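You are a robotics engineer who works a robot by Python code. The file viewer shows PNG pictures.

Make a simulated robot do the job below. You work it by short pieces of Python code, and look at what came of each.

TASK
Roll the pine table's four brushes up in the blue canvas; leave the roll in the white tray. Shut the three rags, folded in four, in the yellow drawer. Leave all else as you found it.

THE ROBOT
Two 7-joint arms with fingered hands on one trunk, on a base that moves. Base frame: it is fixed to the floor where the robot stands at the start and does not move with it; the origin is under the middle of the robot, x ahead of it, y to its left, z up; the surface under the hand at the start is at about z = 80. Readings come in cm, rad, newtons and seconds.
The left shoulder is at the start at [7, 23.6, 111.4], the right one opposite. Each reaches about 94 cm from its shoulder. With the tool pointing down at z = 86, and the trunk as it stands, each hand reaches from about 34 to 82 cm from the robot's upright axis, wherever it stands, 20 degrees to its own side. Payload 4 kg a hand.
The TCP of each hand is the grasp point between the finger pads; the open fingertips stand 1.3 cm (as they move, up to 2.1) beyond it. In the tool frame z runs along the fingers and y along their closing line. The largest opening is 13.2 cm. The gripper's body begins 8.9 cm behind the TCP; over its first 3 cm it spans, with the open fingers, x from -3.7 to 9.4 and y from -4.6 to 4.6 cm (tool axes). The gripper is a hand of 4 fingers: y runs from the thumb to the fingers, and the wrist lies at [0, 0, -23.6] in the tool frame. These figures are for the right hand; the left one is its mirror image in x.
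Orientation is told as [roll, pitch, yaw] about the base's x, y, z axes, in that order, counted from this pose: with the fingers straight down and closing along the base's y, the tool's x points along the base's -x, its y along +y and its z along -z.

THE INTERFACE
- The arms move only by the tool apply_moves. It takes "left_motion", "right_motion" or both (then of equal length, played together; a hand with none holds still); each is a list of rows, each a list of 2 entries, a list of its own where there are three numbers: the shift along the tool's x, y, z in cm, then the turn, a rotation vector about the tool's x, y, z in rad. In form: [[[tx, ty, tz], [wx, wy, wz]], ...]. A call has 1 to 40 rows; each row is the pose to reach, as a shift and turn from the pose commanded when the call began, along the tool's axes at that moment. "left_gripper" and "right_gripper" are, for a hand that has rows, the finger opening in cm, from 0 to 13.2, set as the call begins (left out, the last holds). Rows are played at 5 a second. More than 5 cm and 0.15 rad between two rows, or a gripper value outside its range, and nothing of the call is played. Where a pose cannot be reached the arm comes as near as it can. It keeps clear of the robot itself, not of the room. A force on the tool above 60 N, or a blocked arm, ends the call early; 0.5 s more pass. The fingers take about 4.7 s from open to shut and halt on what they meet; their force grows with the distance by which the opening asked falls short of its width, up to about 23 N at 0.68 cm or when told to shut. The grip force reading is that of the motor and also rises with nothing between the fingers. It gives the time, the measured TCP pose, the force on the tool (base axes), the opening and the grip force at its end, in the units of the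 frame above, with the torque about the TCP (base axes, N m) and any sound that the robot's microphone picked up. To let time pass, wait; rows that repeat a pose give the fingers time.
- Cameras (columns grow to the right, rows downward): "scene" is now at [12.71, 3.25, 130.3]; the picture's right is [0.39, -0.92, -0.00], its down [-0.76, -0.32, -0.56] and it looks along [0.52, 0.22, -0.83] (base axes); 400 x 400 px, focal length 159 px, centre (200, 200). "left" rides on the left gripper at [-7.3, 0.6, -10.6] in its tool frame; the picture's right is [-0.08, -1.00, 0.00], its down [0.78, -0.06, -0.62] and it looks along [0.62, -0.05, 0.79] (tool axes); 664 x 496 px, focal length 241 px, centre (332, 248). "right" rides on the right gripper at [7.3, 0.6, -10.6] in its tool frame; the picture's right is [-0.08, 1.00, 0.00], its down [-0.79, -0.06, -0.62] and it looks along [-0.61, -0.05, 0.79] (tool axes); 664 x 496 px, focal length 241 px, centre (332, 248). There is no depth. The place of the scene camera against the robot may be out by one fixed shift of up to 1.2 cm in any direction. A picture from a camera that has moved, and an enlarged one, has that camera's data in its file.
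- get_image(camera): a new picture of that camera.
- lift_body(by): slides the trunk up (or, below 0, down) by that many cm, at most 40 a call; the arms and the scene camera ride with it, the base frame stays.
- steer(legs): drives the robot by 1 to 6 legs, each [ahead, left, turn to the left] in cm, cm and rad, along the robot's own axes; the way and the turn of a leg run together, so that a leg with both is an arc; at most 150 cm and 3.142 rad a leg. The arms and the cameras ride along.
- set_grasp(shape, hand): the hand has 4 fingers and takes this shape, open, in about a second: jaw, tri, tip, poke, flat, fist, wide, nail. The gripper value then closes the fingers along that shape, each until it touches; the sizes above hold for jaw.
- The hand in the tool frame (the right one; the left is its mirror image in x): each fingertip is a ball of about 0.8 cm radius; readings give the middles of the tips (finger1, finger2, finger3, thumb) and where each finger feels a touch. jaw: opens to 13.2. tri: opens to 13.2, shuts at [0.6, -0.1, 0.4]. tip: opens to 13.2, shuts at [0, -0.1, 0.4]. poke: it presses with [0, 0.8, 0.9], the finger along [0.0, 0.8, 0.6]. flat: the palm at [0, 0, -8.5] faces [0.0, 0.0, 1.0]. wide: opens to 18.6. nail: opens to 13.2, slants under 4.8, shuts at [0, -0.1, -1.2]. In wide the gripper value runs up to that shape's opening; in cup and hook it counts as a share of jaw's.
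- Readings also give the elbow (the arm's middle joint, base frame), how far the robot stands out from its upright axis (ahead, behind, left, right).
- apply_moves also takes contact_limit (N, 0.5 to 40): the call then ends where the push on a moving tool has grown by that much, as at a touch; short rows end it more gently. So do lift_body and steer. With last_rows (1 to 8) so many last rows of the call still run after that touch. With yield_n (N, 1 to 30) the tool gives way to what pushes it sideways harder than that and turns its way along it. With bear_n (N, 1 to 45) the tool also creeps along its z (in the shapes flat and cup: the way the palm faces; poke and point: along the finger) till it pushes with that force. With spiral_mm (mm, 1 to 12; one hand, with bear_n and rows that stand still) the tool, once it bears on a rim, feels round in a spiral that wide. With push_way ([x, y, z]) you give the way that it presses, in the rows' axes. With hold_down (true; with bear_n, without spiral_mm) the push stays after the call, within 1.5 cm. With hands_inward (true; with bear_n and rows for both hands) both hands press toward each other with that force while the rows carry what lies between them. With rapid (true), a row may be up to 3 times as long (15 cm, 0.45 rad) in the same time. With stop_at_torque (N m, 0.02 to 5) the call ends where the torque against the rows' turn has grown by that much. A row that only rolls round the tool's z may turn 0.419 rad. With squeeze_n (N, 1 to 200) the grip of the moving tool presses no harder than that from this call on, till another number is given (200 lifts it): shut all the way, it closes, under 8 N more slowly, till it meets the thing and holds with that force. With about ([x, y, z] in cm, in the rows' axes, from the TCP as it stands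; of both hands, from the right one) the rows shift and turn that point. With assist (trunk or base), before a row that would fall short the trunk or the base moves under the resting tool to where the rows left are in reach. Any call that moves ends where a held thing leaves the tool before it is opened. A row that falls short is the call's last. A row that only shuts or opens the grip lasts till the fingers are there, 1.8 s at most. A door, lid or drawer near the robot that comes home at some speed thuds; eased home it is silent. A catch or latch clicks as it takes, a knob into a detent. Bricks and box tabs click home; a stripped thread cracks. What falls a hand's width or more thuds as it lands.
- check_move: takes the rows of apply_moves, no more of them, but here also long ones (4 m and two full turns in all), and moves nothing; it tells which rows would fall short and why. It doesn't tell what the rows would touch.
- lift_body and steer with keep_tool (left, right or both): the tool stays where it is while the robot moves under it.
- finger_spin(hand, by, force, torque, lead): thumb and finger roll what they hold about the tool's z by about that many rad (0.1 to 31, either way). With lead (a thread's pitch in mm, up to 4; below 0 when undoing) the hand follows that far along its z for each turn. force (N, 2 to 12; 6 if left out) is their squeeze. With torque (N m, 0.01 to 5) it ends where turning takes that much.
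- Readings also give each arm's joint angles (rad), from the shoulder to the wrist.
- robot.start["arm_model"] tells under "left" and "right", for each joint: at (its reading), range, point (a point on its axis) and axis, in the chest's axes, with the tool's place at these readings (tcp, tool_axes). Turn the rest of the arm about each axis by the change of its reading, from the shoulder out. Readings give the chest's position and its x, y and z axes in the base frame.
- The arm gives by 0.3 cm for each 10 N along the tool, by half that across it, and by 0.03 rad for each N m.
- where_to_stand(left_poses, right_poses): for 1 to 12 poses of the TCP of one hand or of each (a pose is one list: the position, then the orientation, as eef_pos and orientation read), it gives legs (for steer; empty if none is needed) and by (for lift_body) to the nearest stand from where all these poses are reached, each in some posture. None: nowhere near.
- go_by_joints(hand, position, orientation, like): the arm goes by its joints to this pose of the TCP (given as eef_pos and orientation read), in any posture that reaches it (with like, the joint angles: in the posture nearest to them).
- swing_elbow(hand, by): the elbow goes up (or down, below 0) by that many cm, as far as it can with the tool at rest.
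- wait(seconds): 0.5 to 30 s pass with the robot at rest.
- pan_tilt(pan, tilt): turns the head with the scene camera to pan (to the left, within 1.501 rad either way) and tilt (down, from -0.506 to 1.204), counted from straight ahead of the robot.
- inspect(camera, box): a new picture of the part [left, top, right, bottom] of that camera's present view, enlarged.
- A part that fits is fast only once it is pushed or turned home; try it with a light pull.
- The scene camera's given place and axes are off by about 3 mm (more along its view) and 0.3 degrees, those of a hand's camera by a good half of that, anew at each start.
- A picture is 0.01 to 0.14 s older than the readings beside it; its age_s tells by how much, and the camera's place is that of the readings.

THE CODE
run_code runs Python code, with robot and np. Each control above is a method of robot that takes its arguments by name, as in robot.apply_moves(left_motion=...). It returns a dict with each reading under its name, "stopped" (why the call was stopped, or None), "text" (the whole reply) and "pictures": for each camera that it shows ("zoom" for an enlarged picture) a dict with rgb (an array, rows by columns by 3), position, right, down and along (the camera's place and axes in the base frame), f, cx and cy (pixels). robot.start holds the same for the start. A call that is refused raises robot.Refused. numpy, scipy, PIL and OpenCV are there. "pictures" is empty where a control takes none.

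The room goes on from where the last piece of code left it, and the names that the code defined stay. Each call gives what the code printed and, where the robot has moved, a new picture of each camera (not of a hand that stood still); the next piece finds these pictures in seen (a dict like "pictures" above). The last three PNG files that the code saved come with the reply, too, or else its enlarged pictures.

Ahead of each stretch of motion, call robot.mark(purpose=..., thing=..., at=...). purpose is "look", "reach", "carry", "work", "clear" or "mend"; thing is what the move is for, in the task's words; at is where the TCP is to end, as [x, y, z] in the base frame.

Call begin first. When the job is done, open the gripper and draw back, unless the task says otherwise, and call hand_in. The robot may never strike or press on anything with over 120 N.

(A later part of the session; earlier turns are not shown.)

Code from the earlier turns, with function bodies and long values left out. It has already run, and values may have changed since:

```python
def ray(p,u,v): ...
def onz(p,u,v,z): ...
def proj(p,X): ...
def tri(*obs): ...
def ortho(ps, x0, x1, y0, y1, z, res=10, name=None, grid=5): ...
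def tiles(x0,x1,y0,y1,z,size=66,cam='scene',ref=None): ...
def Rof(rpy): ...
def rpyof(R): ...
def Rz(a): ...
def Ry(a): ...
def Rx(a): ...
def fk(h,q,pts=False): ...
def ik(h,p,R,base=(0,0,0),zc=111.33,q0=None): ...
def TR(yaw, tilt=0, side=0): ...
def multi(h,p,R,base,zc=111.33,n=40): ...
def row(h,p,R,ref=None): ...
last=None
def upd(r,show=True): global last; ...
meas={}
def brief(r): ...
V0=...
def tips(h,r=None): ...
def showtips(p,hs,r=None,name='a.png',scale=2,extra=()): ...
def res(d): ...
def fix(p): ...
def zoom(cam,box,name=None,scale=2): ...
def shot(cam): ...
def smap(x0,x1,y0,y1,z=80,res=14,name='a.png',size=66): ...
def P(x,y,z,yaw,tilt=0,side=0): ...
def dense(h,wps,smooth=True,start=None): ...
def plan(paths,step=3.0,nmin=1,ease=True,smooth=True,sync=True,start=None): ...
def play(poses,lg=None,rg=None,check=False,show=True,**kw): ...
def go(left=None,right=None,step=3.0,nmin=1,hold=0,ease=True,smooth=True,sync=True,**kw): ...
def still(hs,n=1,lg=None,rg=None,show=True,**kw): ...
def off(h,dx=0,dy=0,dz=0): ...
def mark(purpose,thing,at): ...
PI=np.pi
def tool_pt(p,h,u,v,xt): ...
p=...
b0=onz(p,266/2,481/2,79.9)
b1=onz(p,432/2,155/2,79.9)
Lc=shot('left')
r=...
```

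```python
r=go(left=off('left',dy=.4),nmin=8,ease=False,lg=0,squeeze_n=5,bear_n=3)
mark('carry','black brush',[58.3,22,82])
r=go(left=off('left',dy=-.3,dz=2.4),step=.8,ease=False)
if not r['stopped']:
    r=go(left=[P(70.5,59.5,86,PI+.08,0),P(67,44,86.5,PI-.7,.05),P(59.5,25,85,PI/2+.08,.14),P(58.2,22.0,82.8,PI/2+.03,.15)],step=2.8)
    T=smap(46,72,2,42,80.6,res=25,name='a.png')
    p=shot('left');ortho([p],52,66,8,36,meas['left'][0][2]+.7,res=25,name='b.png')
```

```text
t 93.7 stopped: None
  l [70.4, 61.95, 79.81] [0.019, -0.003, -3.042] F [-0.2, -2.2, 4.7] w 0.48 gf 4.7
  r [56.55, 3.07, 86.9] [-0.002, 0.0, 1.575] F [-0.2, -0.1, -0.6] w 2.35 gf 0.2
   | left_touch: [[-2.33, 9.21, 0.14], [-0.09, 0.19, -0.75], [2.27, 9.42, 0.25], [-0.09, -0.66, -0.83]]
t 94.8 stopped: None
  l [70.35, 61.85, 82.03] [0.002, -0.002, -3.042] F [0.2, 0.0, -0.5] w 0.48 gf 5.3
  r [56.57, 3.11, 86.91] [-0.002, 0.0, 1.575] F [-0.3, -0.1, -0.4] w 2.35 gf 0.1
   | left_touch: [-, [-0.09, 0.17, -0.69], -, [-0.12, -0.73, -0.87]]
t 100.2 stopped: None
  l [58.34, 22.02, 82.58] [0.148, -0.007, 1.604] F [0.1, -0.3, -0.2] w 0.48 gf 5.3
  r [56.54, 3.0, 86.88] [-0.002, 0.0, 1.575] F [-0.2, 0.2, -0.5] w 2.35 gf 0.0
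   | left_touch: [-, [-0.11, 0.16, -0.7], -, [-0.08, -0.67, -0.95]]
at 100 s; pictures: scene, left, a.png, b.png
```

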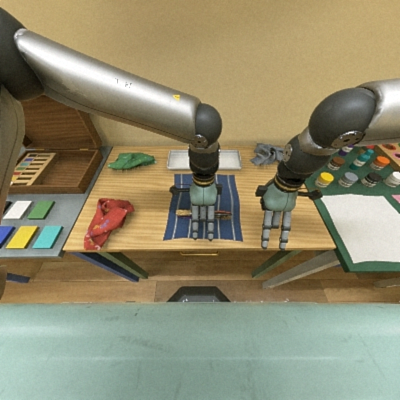

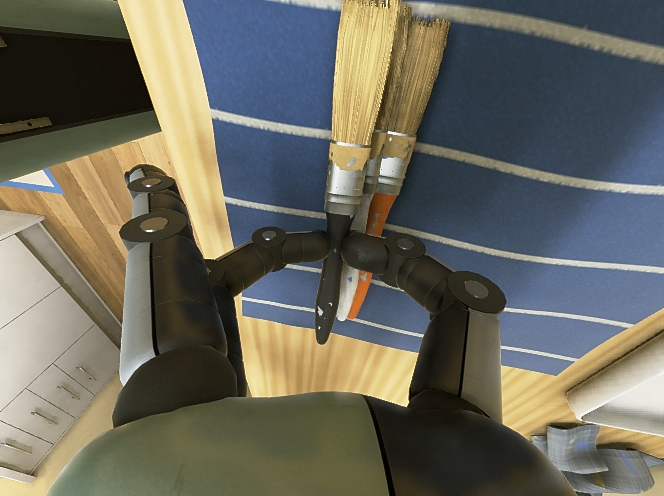

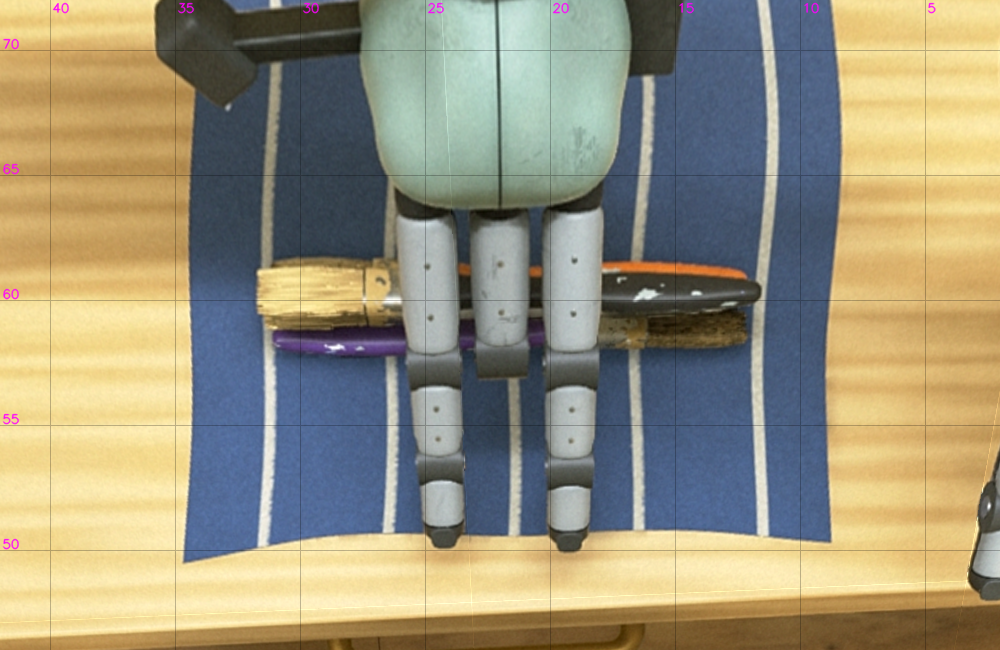

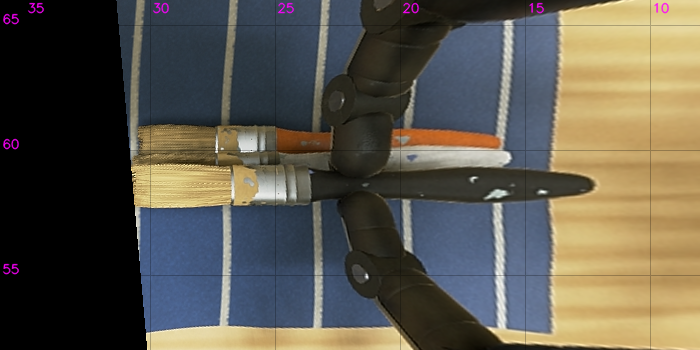

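```python
r=go(left=P(58.5,22.0,81.5,PI/2+.02,.15),nmin=3,ease=False,contact_limit=2.5)
mark('clear','black brush',[55,28,86])
r=still(['left'],3,lg=2.6,show=False)
r=go(left=[P(58.6,22.5,84,PI/2+.02,.12),P(55,28,86.5,PI/2+.02,0)],step=2.6,show=False)
mark('reach','blue canvas',[53,28.6,83.5])
upd(robot.set_grasp(shape='jaw',hand='left'),False);upd(robot.set_grasp(shape='jaw',hand='right'),False)
r=go(left=P(52.9,28.6,83.6,PI/2+.03),right=[P(54,11,86,PI/2+.02),P(53.2,14.6,83.6,PI/2+.0)],lg=2.7,rg=2.7,nmin=18,squeeze_n=200)
T=smap(44,72,2,42,80.2,res=25,name='a.png')
print(r['left_fingertips'],r['right_fingertips'],r['left_joint angles'],r['right_joint angles'])
```

```text
t 101.1 stopped: None
  l [58.48, 22.02, 81.52] [0.15, -0.007, 1.595] F [0.0, -0.2, -0.2] w 0.48 gf 4.8
  r [56.55, 2.98, 86.87] [-0.002, 0.0, 1.575] F [-0.1, 0.3, -0.3] w 2.35 gf 0.1
   | left_touch: [-, [-0.08, 0.16, -0.71], -, [-0.13, -0.71, -0.91]]
t 111.4 stopped: None
  l [52.84, 28.5, 83.65] [-0.002, 0.0, 1.595] F [0.2, 0.0, 0.0] w 2.79 gf 0.0
  r [53.22, 14.7, 83.66] [-0.002, -0.005, 1.576] F [0.1, 0.0, -0.2] w 2.72 gf 0.1
[[-2.27, 2.16, 0.48], [0.02, 2.17, 0.46], [2.28, 2.07, 0.49], [0.0, -2.28, 0.36]] [[2.27, 2.14, 0.48], [0.01, 2.09, 0.49], [-2.29, 2.14, 0.52], [-0.01, -2.27, 0.24]] [2.068, 0.298, -1.93, 2.297, -1.108, 0.218, 0.375] [2.07, 0.429, -1.951, 2.379, -1.134, 0.194, 0.377]
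at 111 s; pictures: scene, right, left, a.png
```

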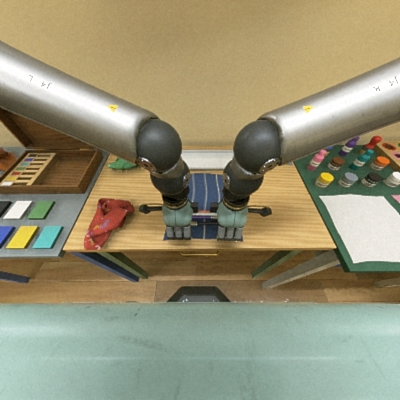

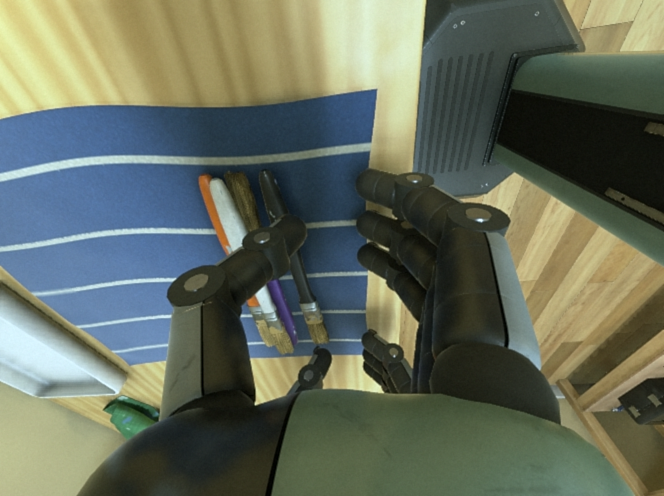

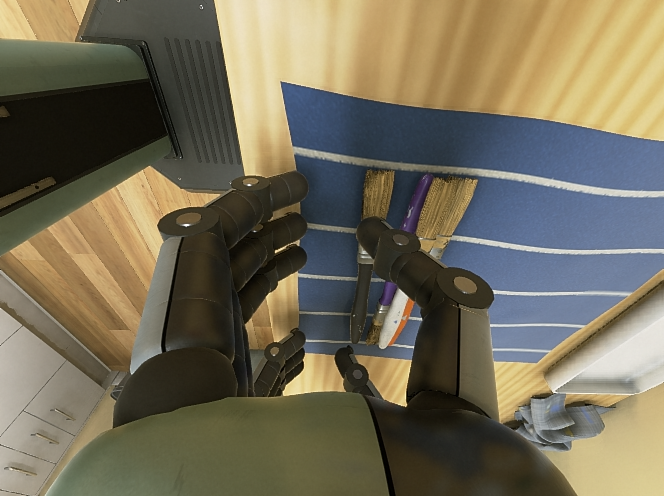

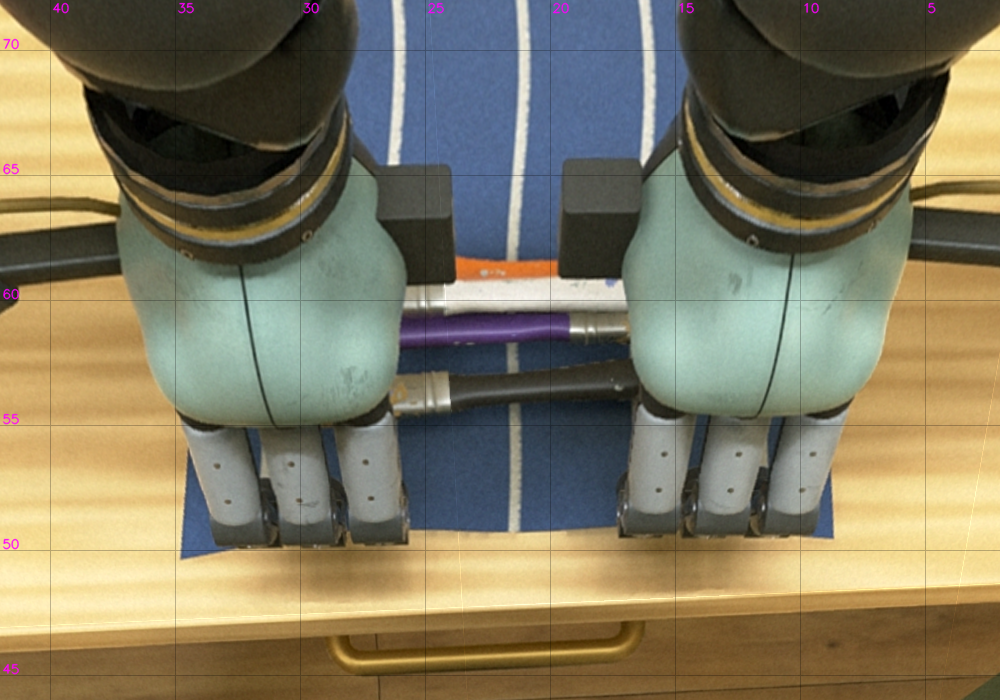

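```python
a=ortho([shot('left')],45,66,8,38,80.2,res=30,name='a.png');b=ortho([shot('right')],45,66,5,35,80.2,res=30,name='b.png')
```

```text
at 111 s; pictures: a.png, b.png
```

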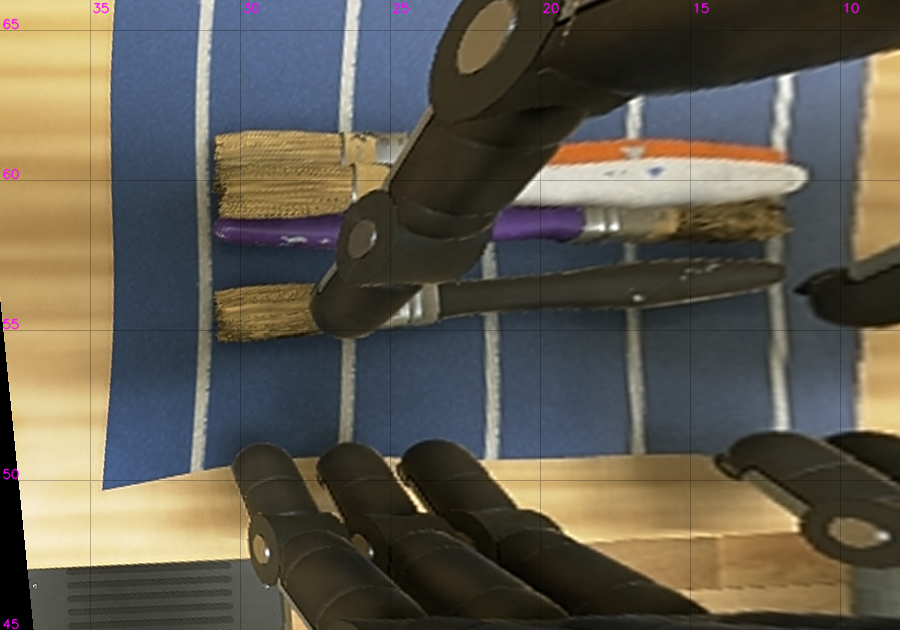

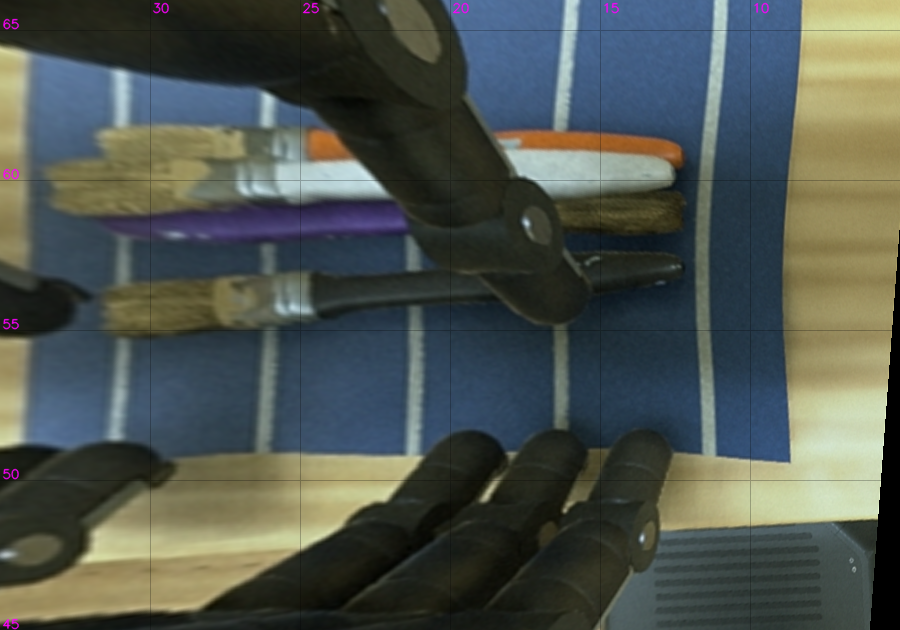

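```python
mark('reach','blue canvas',[51.65,28.6,81.4])
r=go(left=[P(51.8,28.6,82.8,PI/2+.03,.015),P(51.65,28.6,81.6,PI/2+.03,.02)],right=[P(52.3,14.6,82.8,PI/2,.02),P(52.2,14.6,81.6,PI/2,.03)],step=1,ease=False,show=False)
r=still(['left','right'],4,bear_n=4)
r=still(['left','right'],7,lg=0,rg=0,bear_n=4,squeeze_n=14)
```

```text
t 113.6 stopped: None
  l [51.64, 28.58, 81.33] [0.025, 0.0, 1.605] F [0.6, 0.8, 5.0] w 2.79 gf 0.0
  r [52.23, 14.55, 81.33] [0.028, 0.004, 1.566] F [0.4, -0.2, 4.9] w 2.75 gf 0.1
t 117.0 stopped: None
  l [51.64, 28.47, 81.52] [0.026, 0.004, 1.604] F [0.3, -2.2, 4.0] w 0.0 gf 14.0
  r [52.13, 14.63, 81.42] [0.033, 0.002, 1.569] F [0.3, 2.6, 3.8] w 0.0 gf 14.0
   | right_touch: [-, [-0.15, 0.73, 1.62], -, -]
at 117 s; pictures: scene, right, left
```

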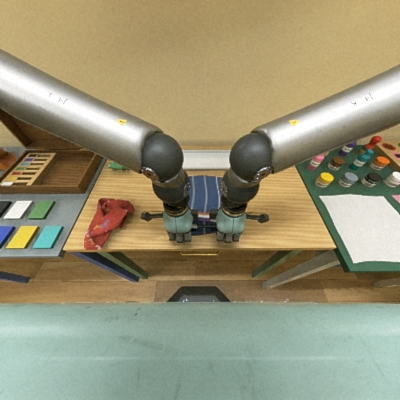

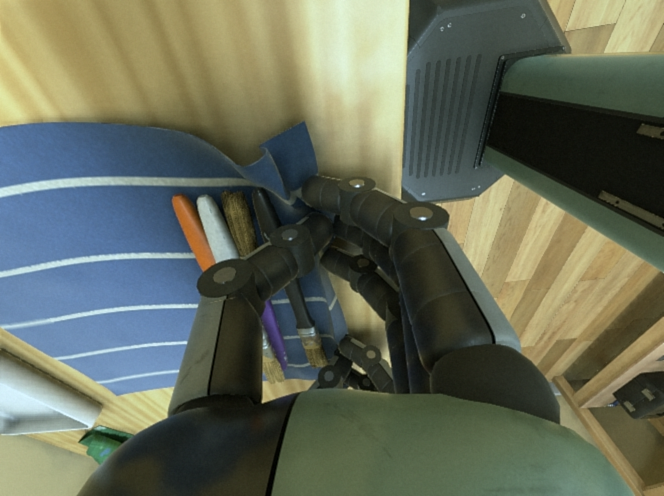

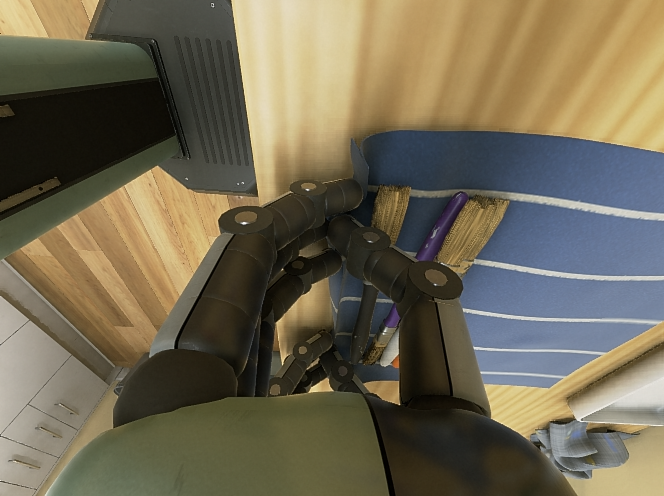

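```python
zoom('left',[260,110,460,390],'a.png',1.4);zoom('right',[200,110,400,390],'b.png',1.4);zoom('scene',[160,190,250,260],'c.png',2.5)
print(last['left_fingertips'],last['right_fingertips'])
```

```text
[[-2.36, -0.67, 0.18], [-0.02, 0.92, 0.55], [2.32, 0.02, 0.28], [0.04, -0.72, 0.3]] [[2.26, -0.42, 0.27], [0.01, 0.73, 0.71], [-2.34, -0.12, 0.47], [-0.1, -0.93, 0.29]]
at 117 s; pictures: a.png, b.png, c.png
```

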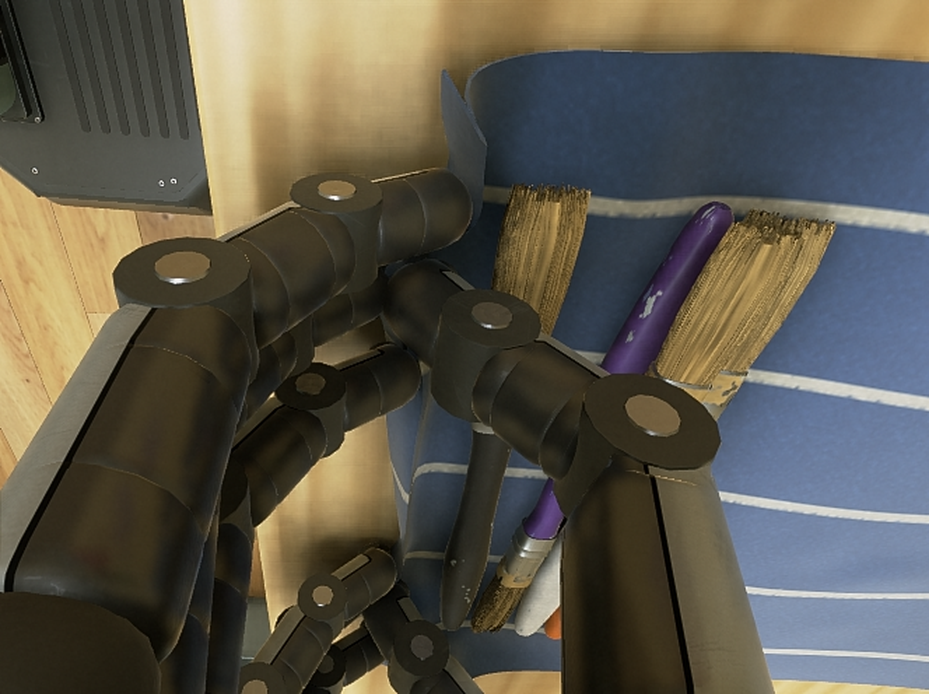

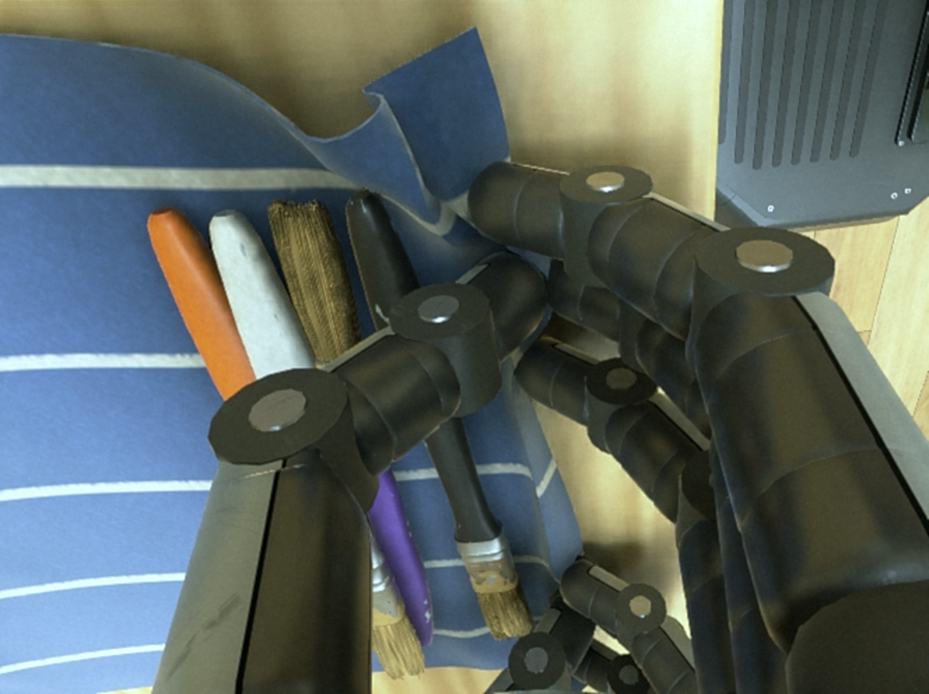

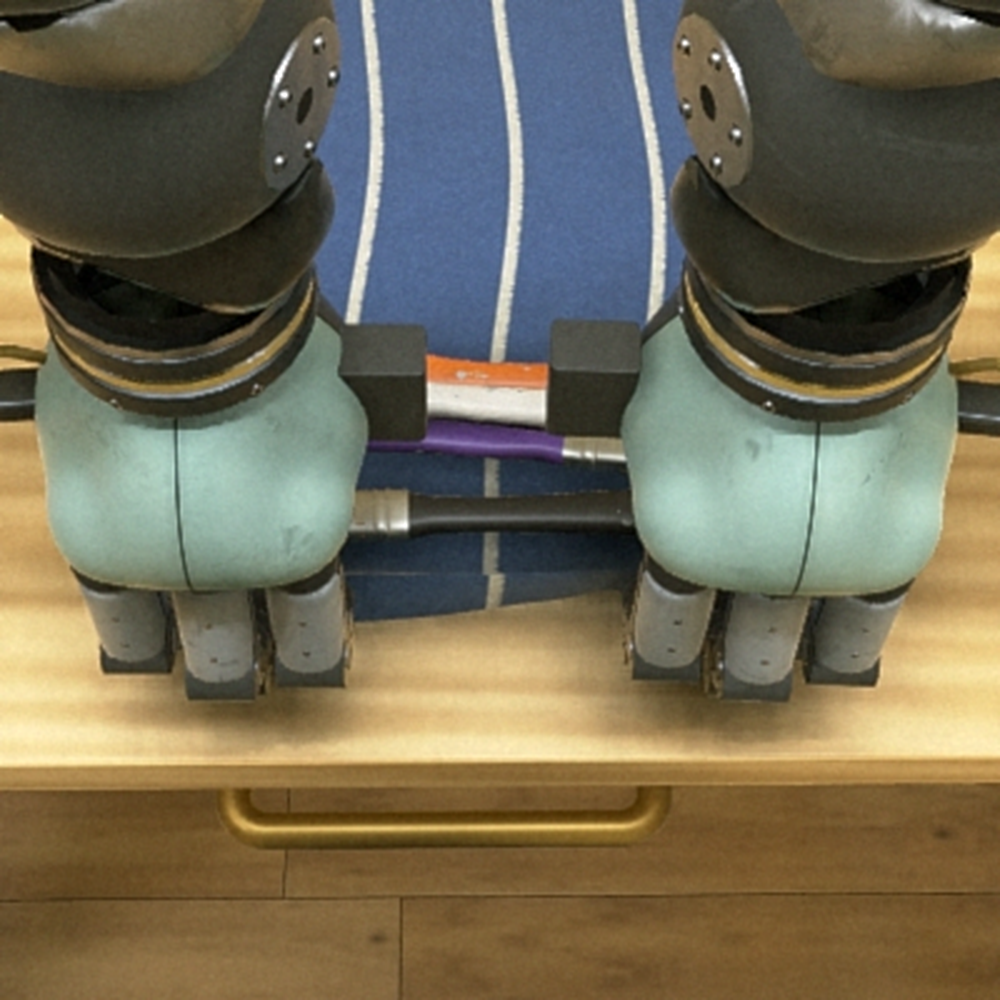

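```python
def both(x,z,tilt,dy=7.0,yc=21.6,yaw=PI/2+.015,dx=0): return P(x-dx,yc+dy,z,yaw,tilt),P(x+dx,yc-dy,z,yaw,tilt)
def gob(wps,**kw):
    return go(left=[w[0] for w in wps],right=[w[1] for w in wps],**kw)
def look3(box=[160,175,250,255]):
    zoom('left',[200,70,560,400],'a.png',1.4);zoom('right',[100,70,460,400],'b.png',1.4);zoom('scene',box,'c.png',2.2)
mark('work','blue canvas',[61,28.3,84.3])
r=gob([both(52.3,83.2,.05,6.8,dx=.25),both(54.2,84.6,.15,6.7,dx=.2),both(57.3,85,.3,6.7,dx=.15),both(60.5,84.5,.4,6.7,dx=.15)],step=1.1)
look3()
```

```text
t 120.1 stopped: None
  l [60.26, 28.45, 84.33] [0.402, -0.005, 1.585] F [0.1, -0.5, -0.1] w 0.0 gf 2.6
  r [60.72, 14.79, 84.39] [0.394, -0.007, 1.581] F [0.7, -0.6, 1.3] w 0.0 gf 14.2
at 120 s; pictures: scene, right, left, a.png, b.png, c.png
```

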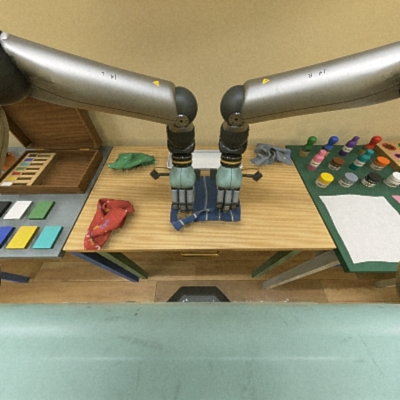

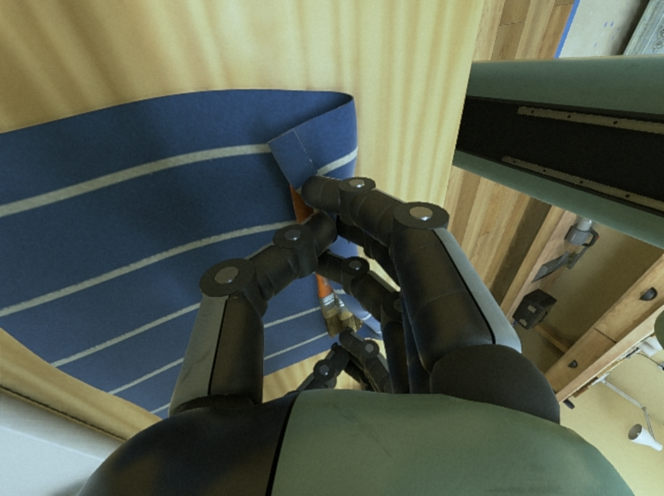

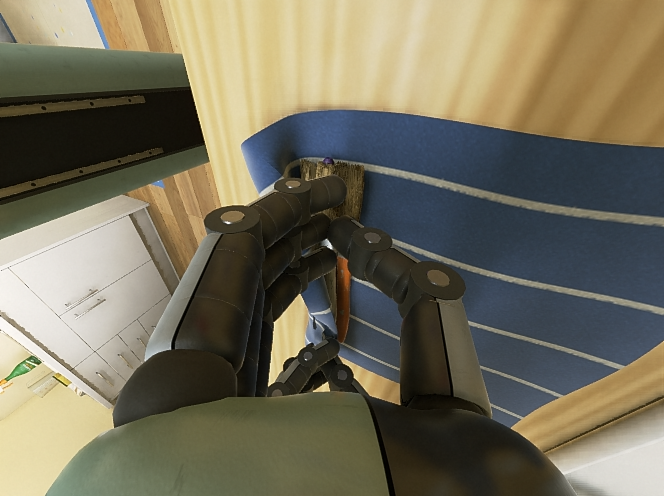

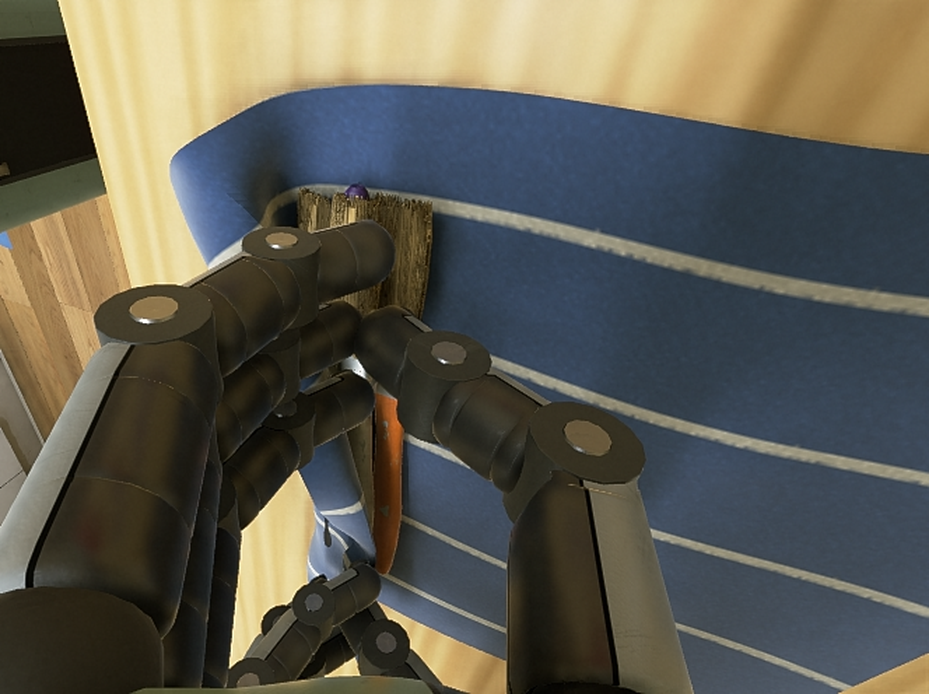

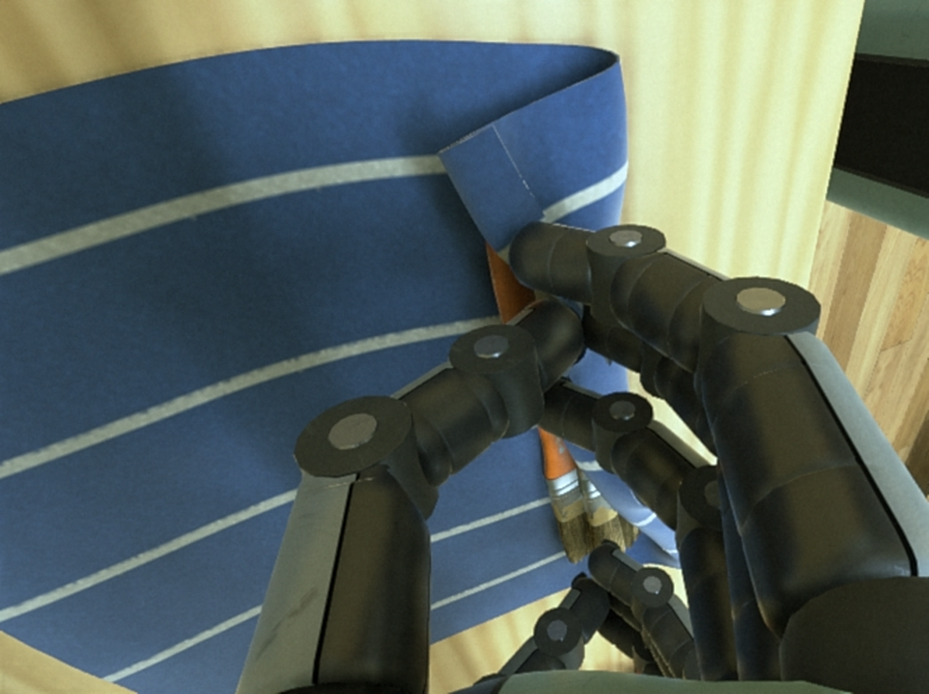

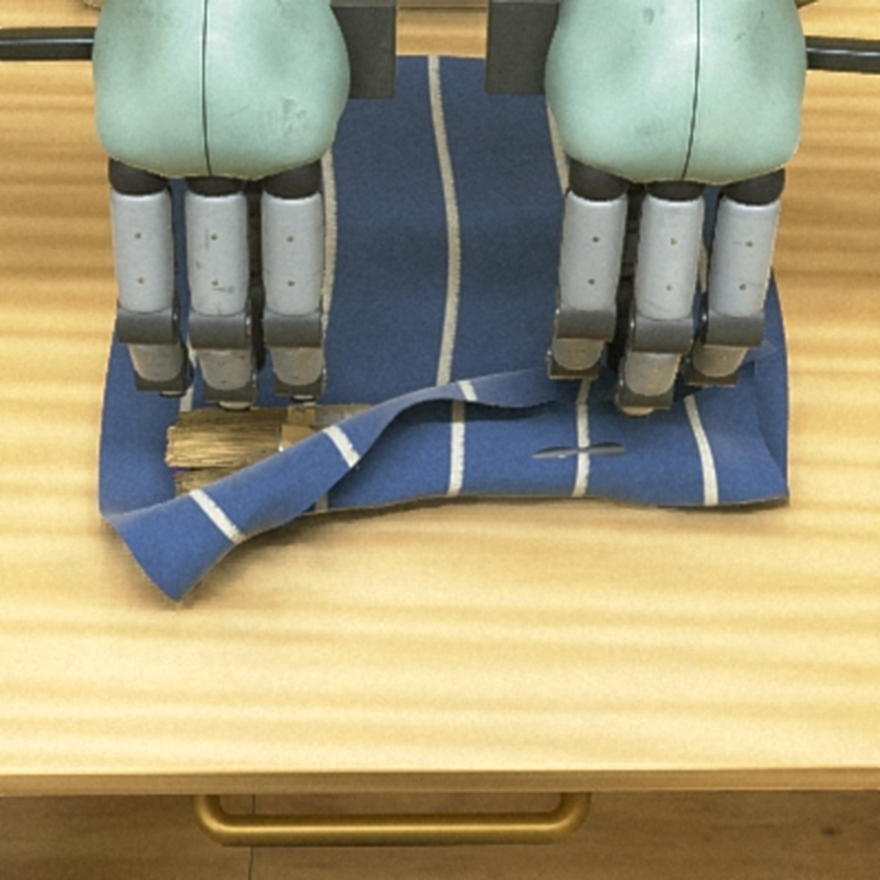

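```python
T=smap(46,84,3,41,80.5,res=24,name='a.png')
ps=zoom('scene',[163,200,213,240],'b.png',2.2)
Lc=shot('left');Rc=shot('right')
zoom('right',[300,280,400,380],'c.png',1.5)
ortho([Lc],46,70,18,42,80.3,res=30,name='c.png');
```

```text
at 120 s; pictures: a.png, b.png, c.png
```

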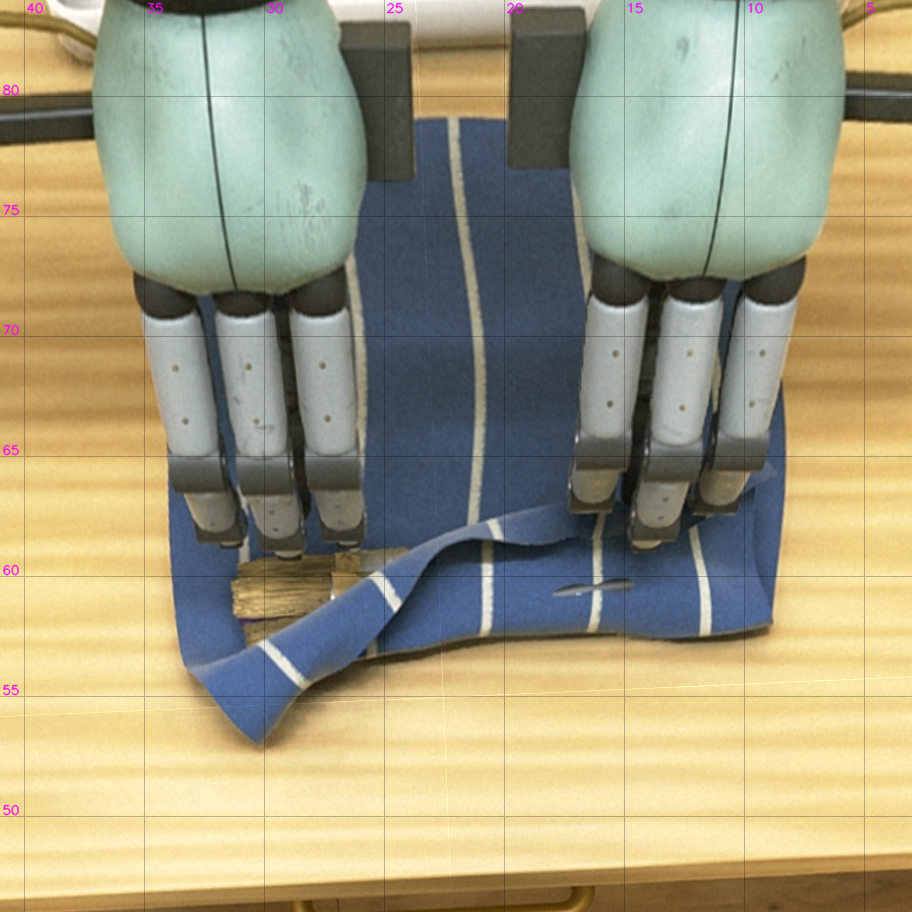

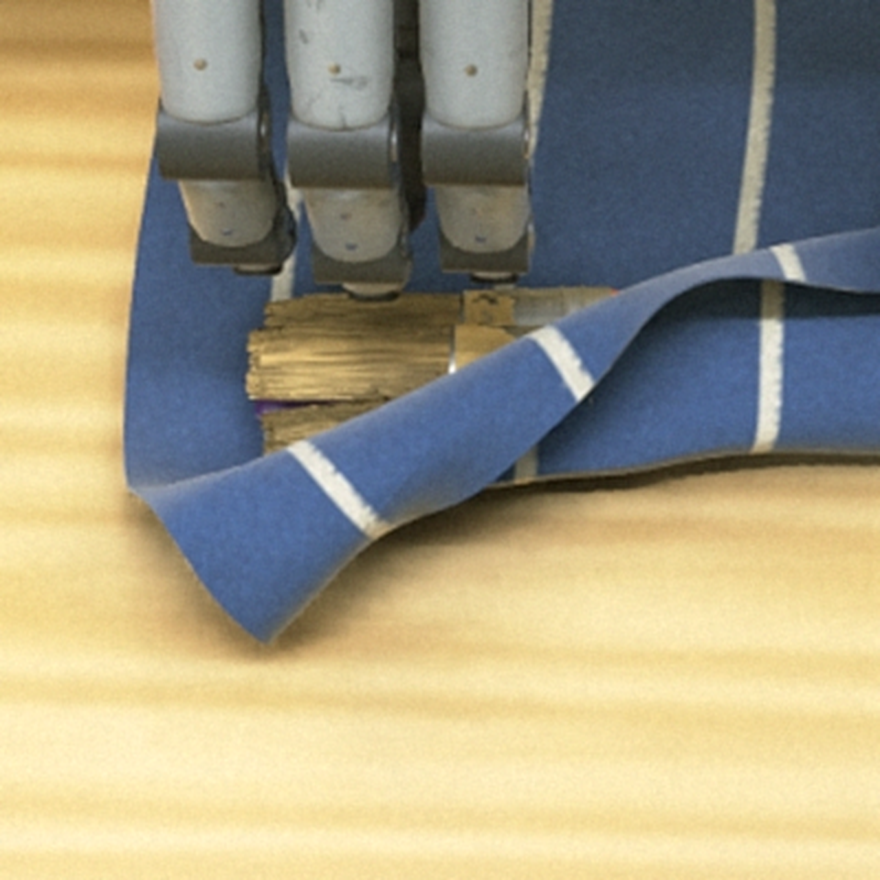

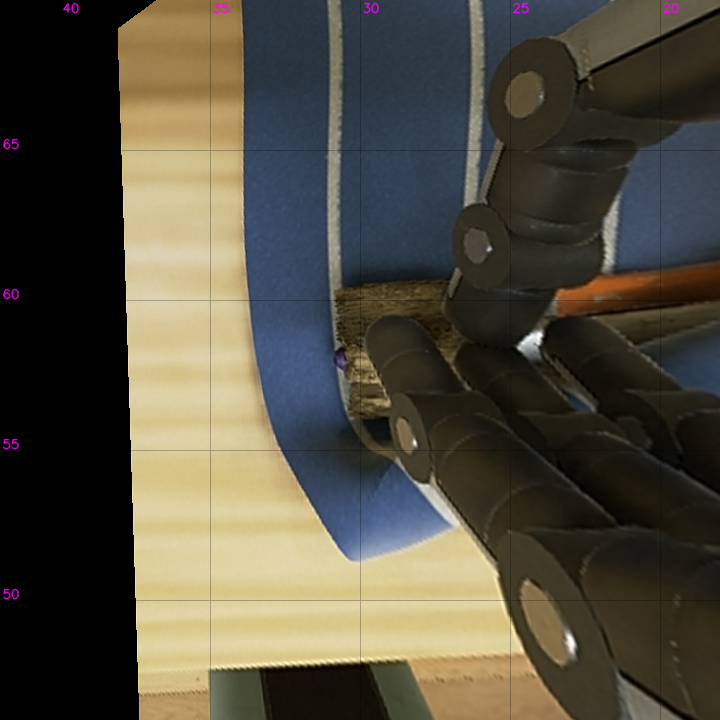

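```python
print(tri((ps,130/2.2,487/2.2),(Lc,242,145)))
go(left=[P(58,28.5,87,PI/2,.15),P(54,28,87,PI/2,-.3),P(54.2,28,82.6,PI/2,-.4)],check=True)
mark('mend','blue canvas',[54,28.2,86.5])
r=go(left=[P(58.5,28.5,86.6,PI/2,.2),P(54.2,28.2,86.7,PI/2,-.3)],lg=5,step=2.5)
ps=zoom('scene',[163,200,213,240],'b.png',2.2);Lc=shot('left');pl=zoom('left',[250,120,450,320],'a.png',1.6)
print(r['left_joint angles'],r['left_fingertips'])
```

```text
(array([54.53, 32.1 , 84.04]), [np.float64(0.37149735184862165), np.float64(0.37149735184861554)])
every row is in reach
left fingertips at the last pose, as now bent (base frame): [[54.2, 30.3, 82.1], [53.8, 28.0, 81.7], [54.3, 25.7, 82.0], [55.0, 28.0, 82.7]]
t 122.5 stopped: None
  l [54.16, 28.19, 86.71] [-0.302, 0.0, 1.576] F [0.2, 0.1, 0.0] w 4.93 gf 0.1
  r [60.69, 14.79, 84.38] [0.394, -0.007, 1.583] F [0.8, -0.7, 1.0] w 0.0 gf 14.3
[2.19, 0.208, -1.876, 2.457, -1.176, 0.01, 0.599] [[-2.3, 3.32, 0.63], [0.02, 3.29, 0.51], [2.35, 3.35, 0.65], [-0.01, -3.49, 0.31]]
at 123 s; pictures: scene, left, b.png, a.png
```

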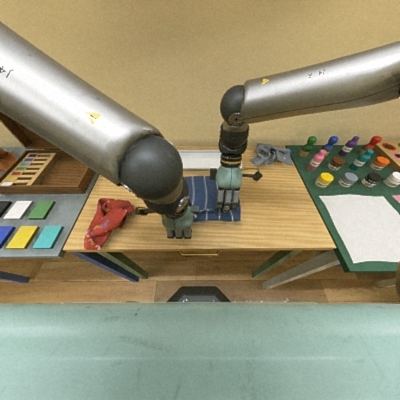

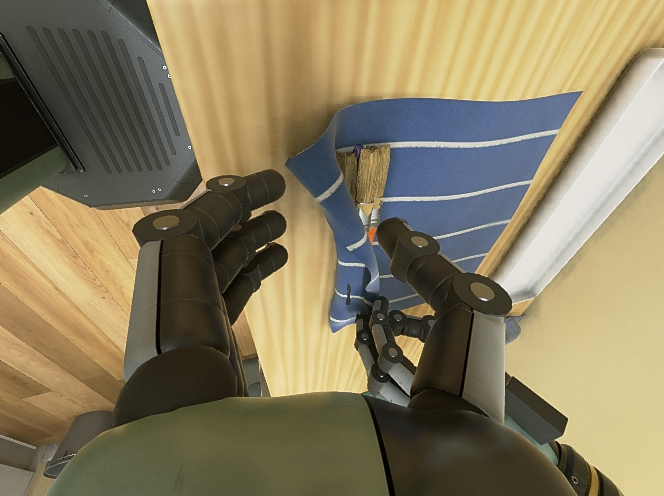

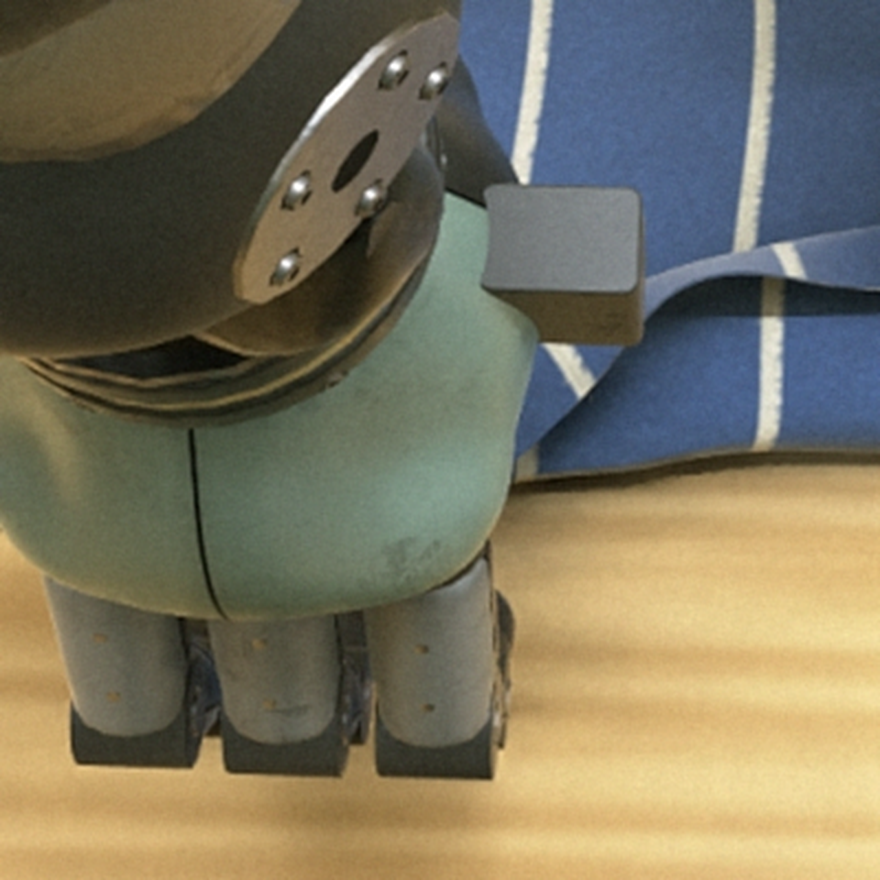

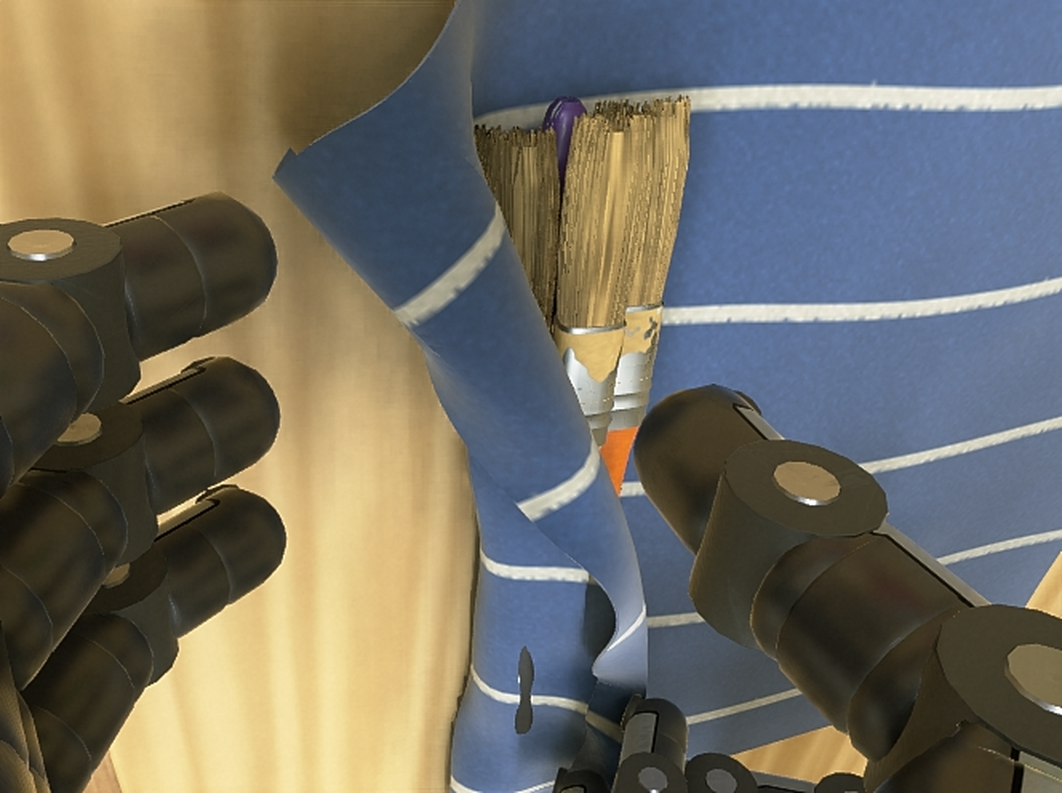

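```python
for n,a,b in[('corner',(268,645),(276,176)),('s1 end',(380,532),(403,318)),('s2 end',(586,393),(527,513)),('s1 crest',(297,445),(500,215)),('s2 crest',(540,330),(595,455))]:
    print(n,tri((ps,a[0]/2.2,a[1]/2.2),(pl,b[0]/1.6,b[1]/1.6)))
```

```text
corner (array([52.5 , 29.96, 81.45]), [np.float64(0.013380360338434346), np.float64(0.01338036033840648)])
s1 end (array([54.35, 27.96, 82.63]), [np.float64(0.030555505661207013), np.float64(0.0305555056612059)])
s2 end (array([56.75, 24.24, 83.74]), [np.float64(0.056095167345363815), np.float64(0.05609516734532445)])
s1 crest (array([55.92, 29.71, 82.8 ]), [np.float64(0.060807967929407084), np.float64(0.06080796792941986)])
s2 crest (array([58.17, 25.21, 83.48]), [np.float64(0.11351726872270558), np.float64(0.11351726872270686)])
at 123 s; pictures: none, as the robot has not moved
```

```python
w=[P(53.8,27.3,84.5,PI/2,-.43),P(54.0,27.1,83.0,PI/2,-.48)]
go(left=w+[P(56.3,27.1,83.2,PI/2,-.48)],check=True)
mark('mend','blue canvas',[56.3,27.1,83.2])
r=go(left=w,step=1.5,contact_limit=4)
r=go(left=[P(55.2,27.1,82.75,PI/2,-.48),P(56.3,27.1,83.1,PI/2,-.48)],nmin=9,ease=False,hold=2,lg=0,squeeze_n=14)
zoom('left',[250,120,450,320],'a.png',1.6);zoom('right',[220,130,420,400],'b.png',1.6);print(r['left_fingertips'])
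```

```text
every row is in reach
left fingertips at the last pose, as now bent (base frame): [[53.7, 29.4, 81.1], [53.7, 27.1, 81.2], [53.7, 24.8, 81.1], [59.6, 27.1, 84.5]]
t 124.7 stopped: None
  l [54.08, 27.06, 83.02] [-0.478, -0.005, 1.569] F [-0.2, 0.3, -0.2] w 4.93 gf 0.0
  r [60.7, 14.75, 84.4] [0.393, -0.007, 1.583] F [0.8, -0.4, 1.2] w 0.0 gf 14.3
t 127.4 stopped: None
  l [56.29, 27.1, 83.06] [-0.484, 0.002, 1.569] F [-0.3, 0.4, 0.1] w 0.0 gf 14.1
  r [60.7, 14.77, 84.39] [0.393, -0.007, 1.581] F [0.8, -0.5, 1.3] w 0.0 gf 14.0
[[-2.31, -0.07, 0.5], [0.03, 0.73, 0.73], [2.31, -0.12, 0.5], [-0.03, -0.97, 0.5]]
at 128 s; pictures: scene, left, a.png, b.png
```

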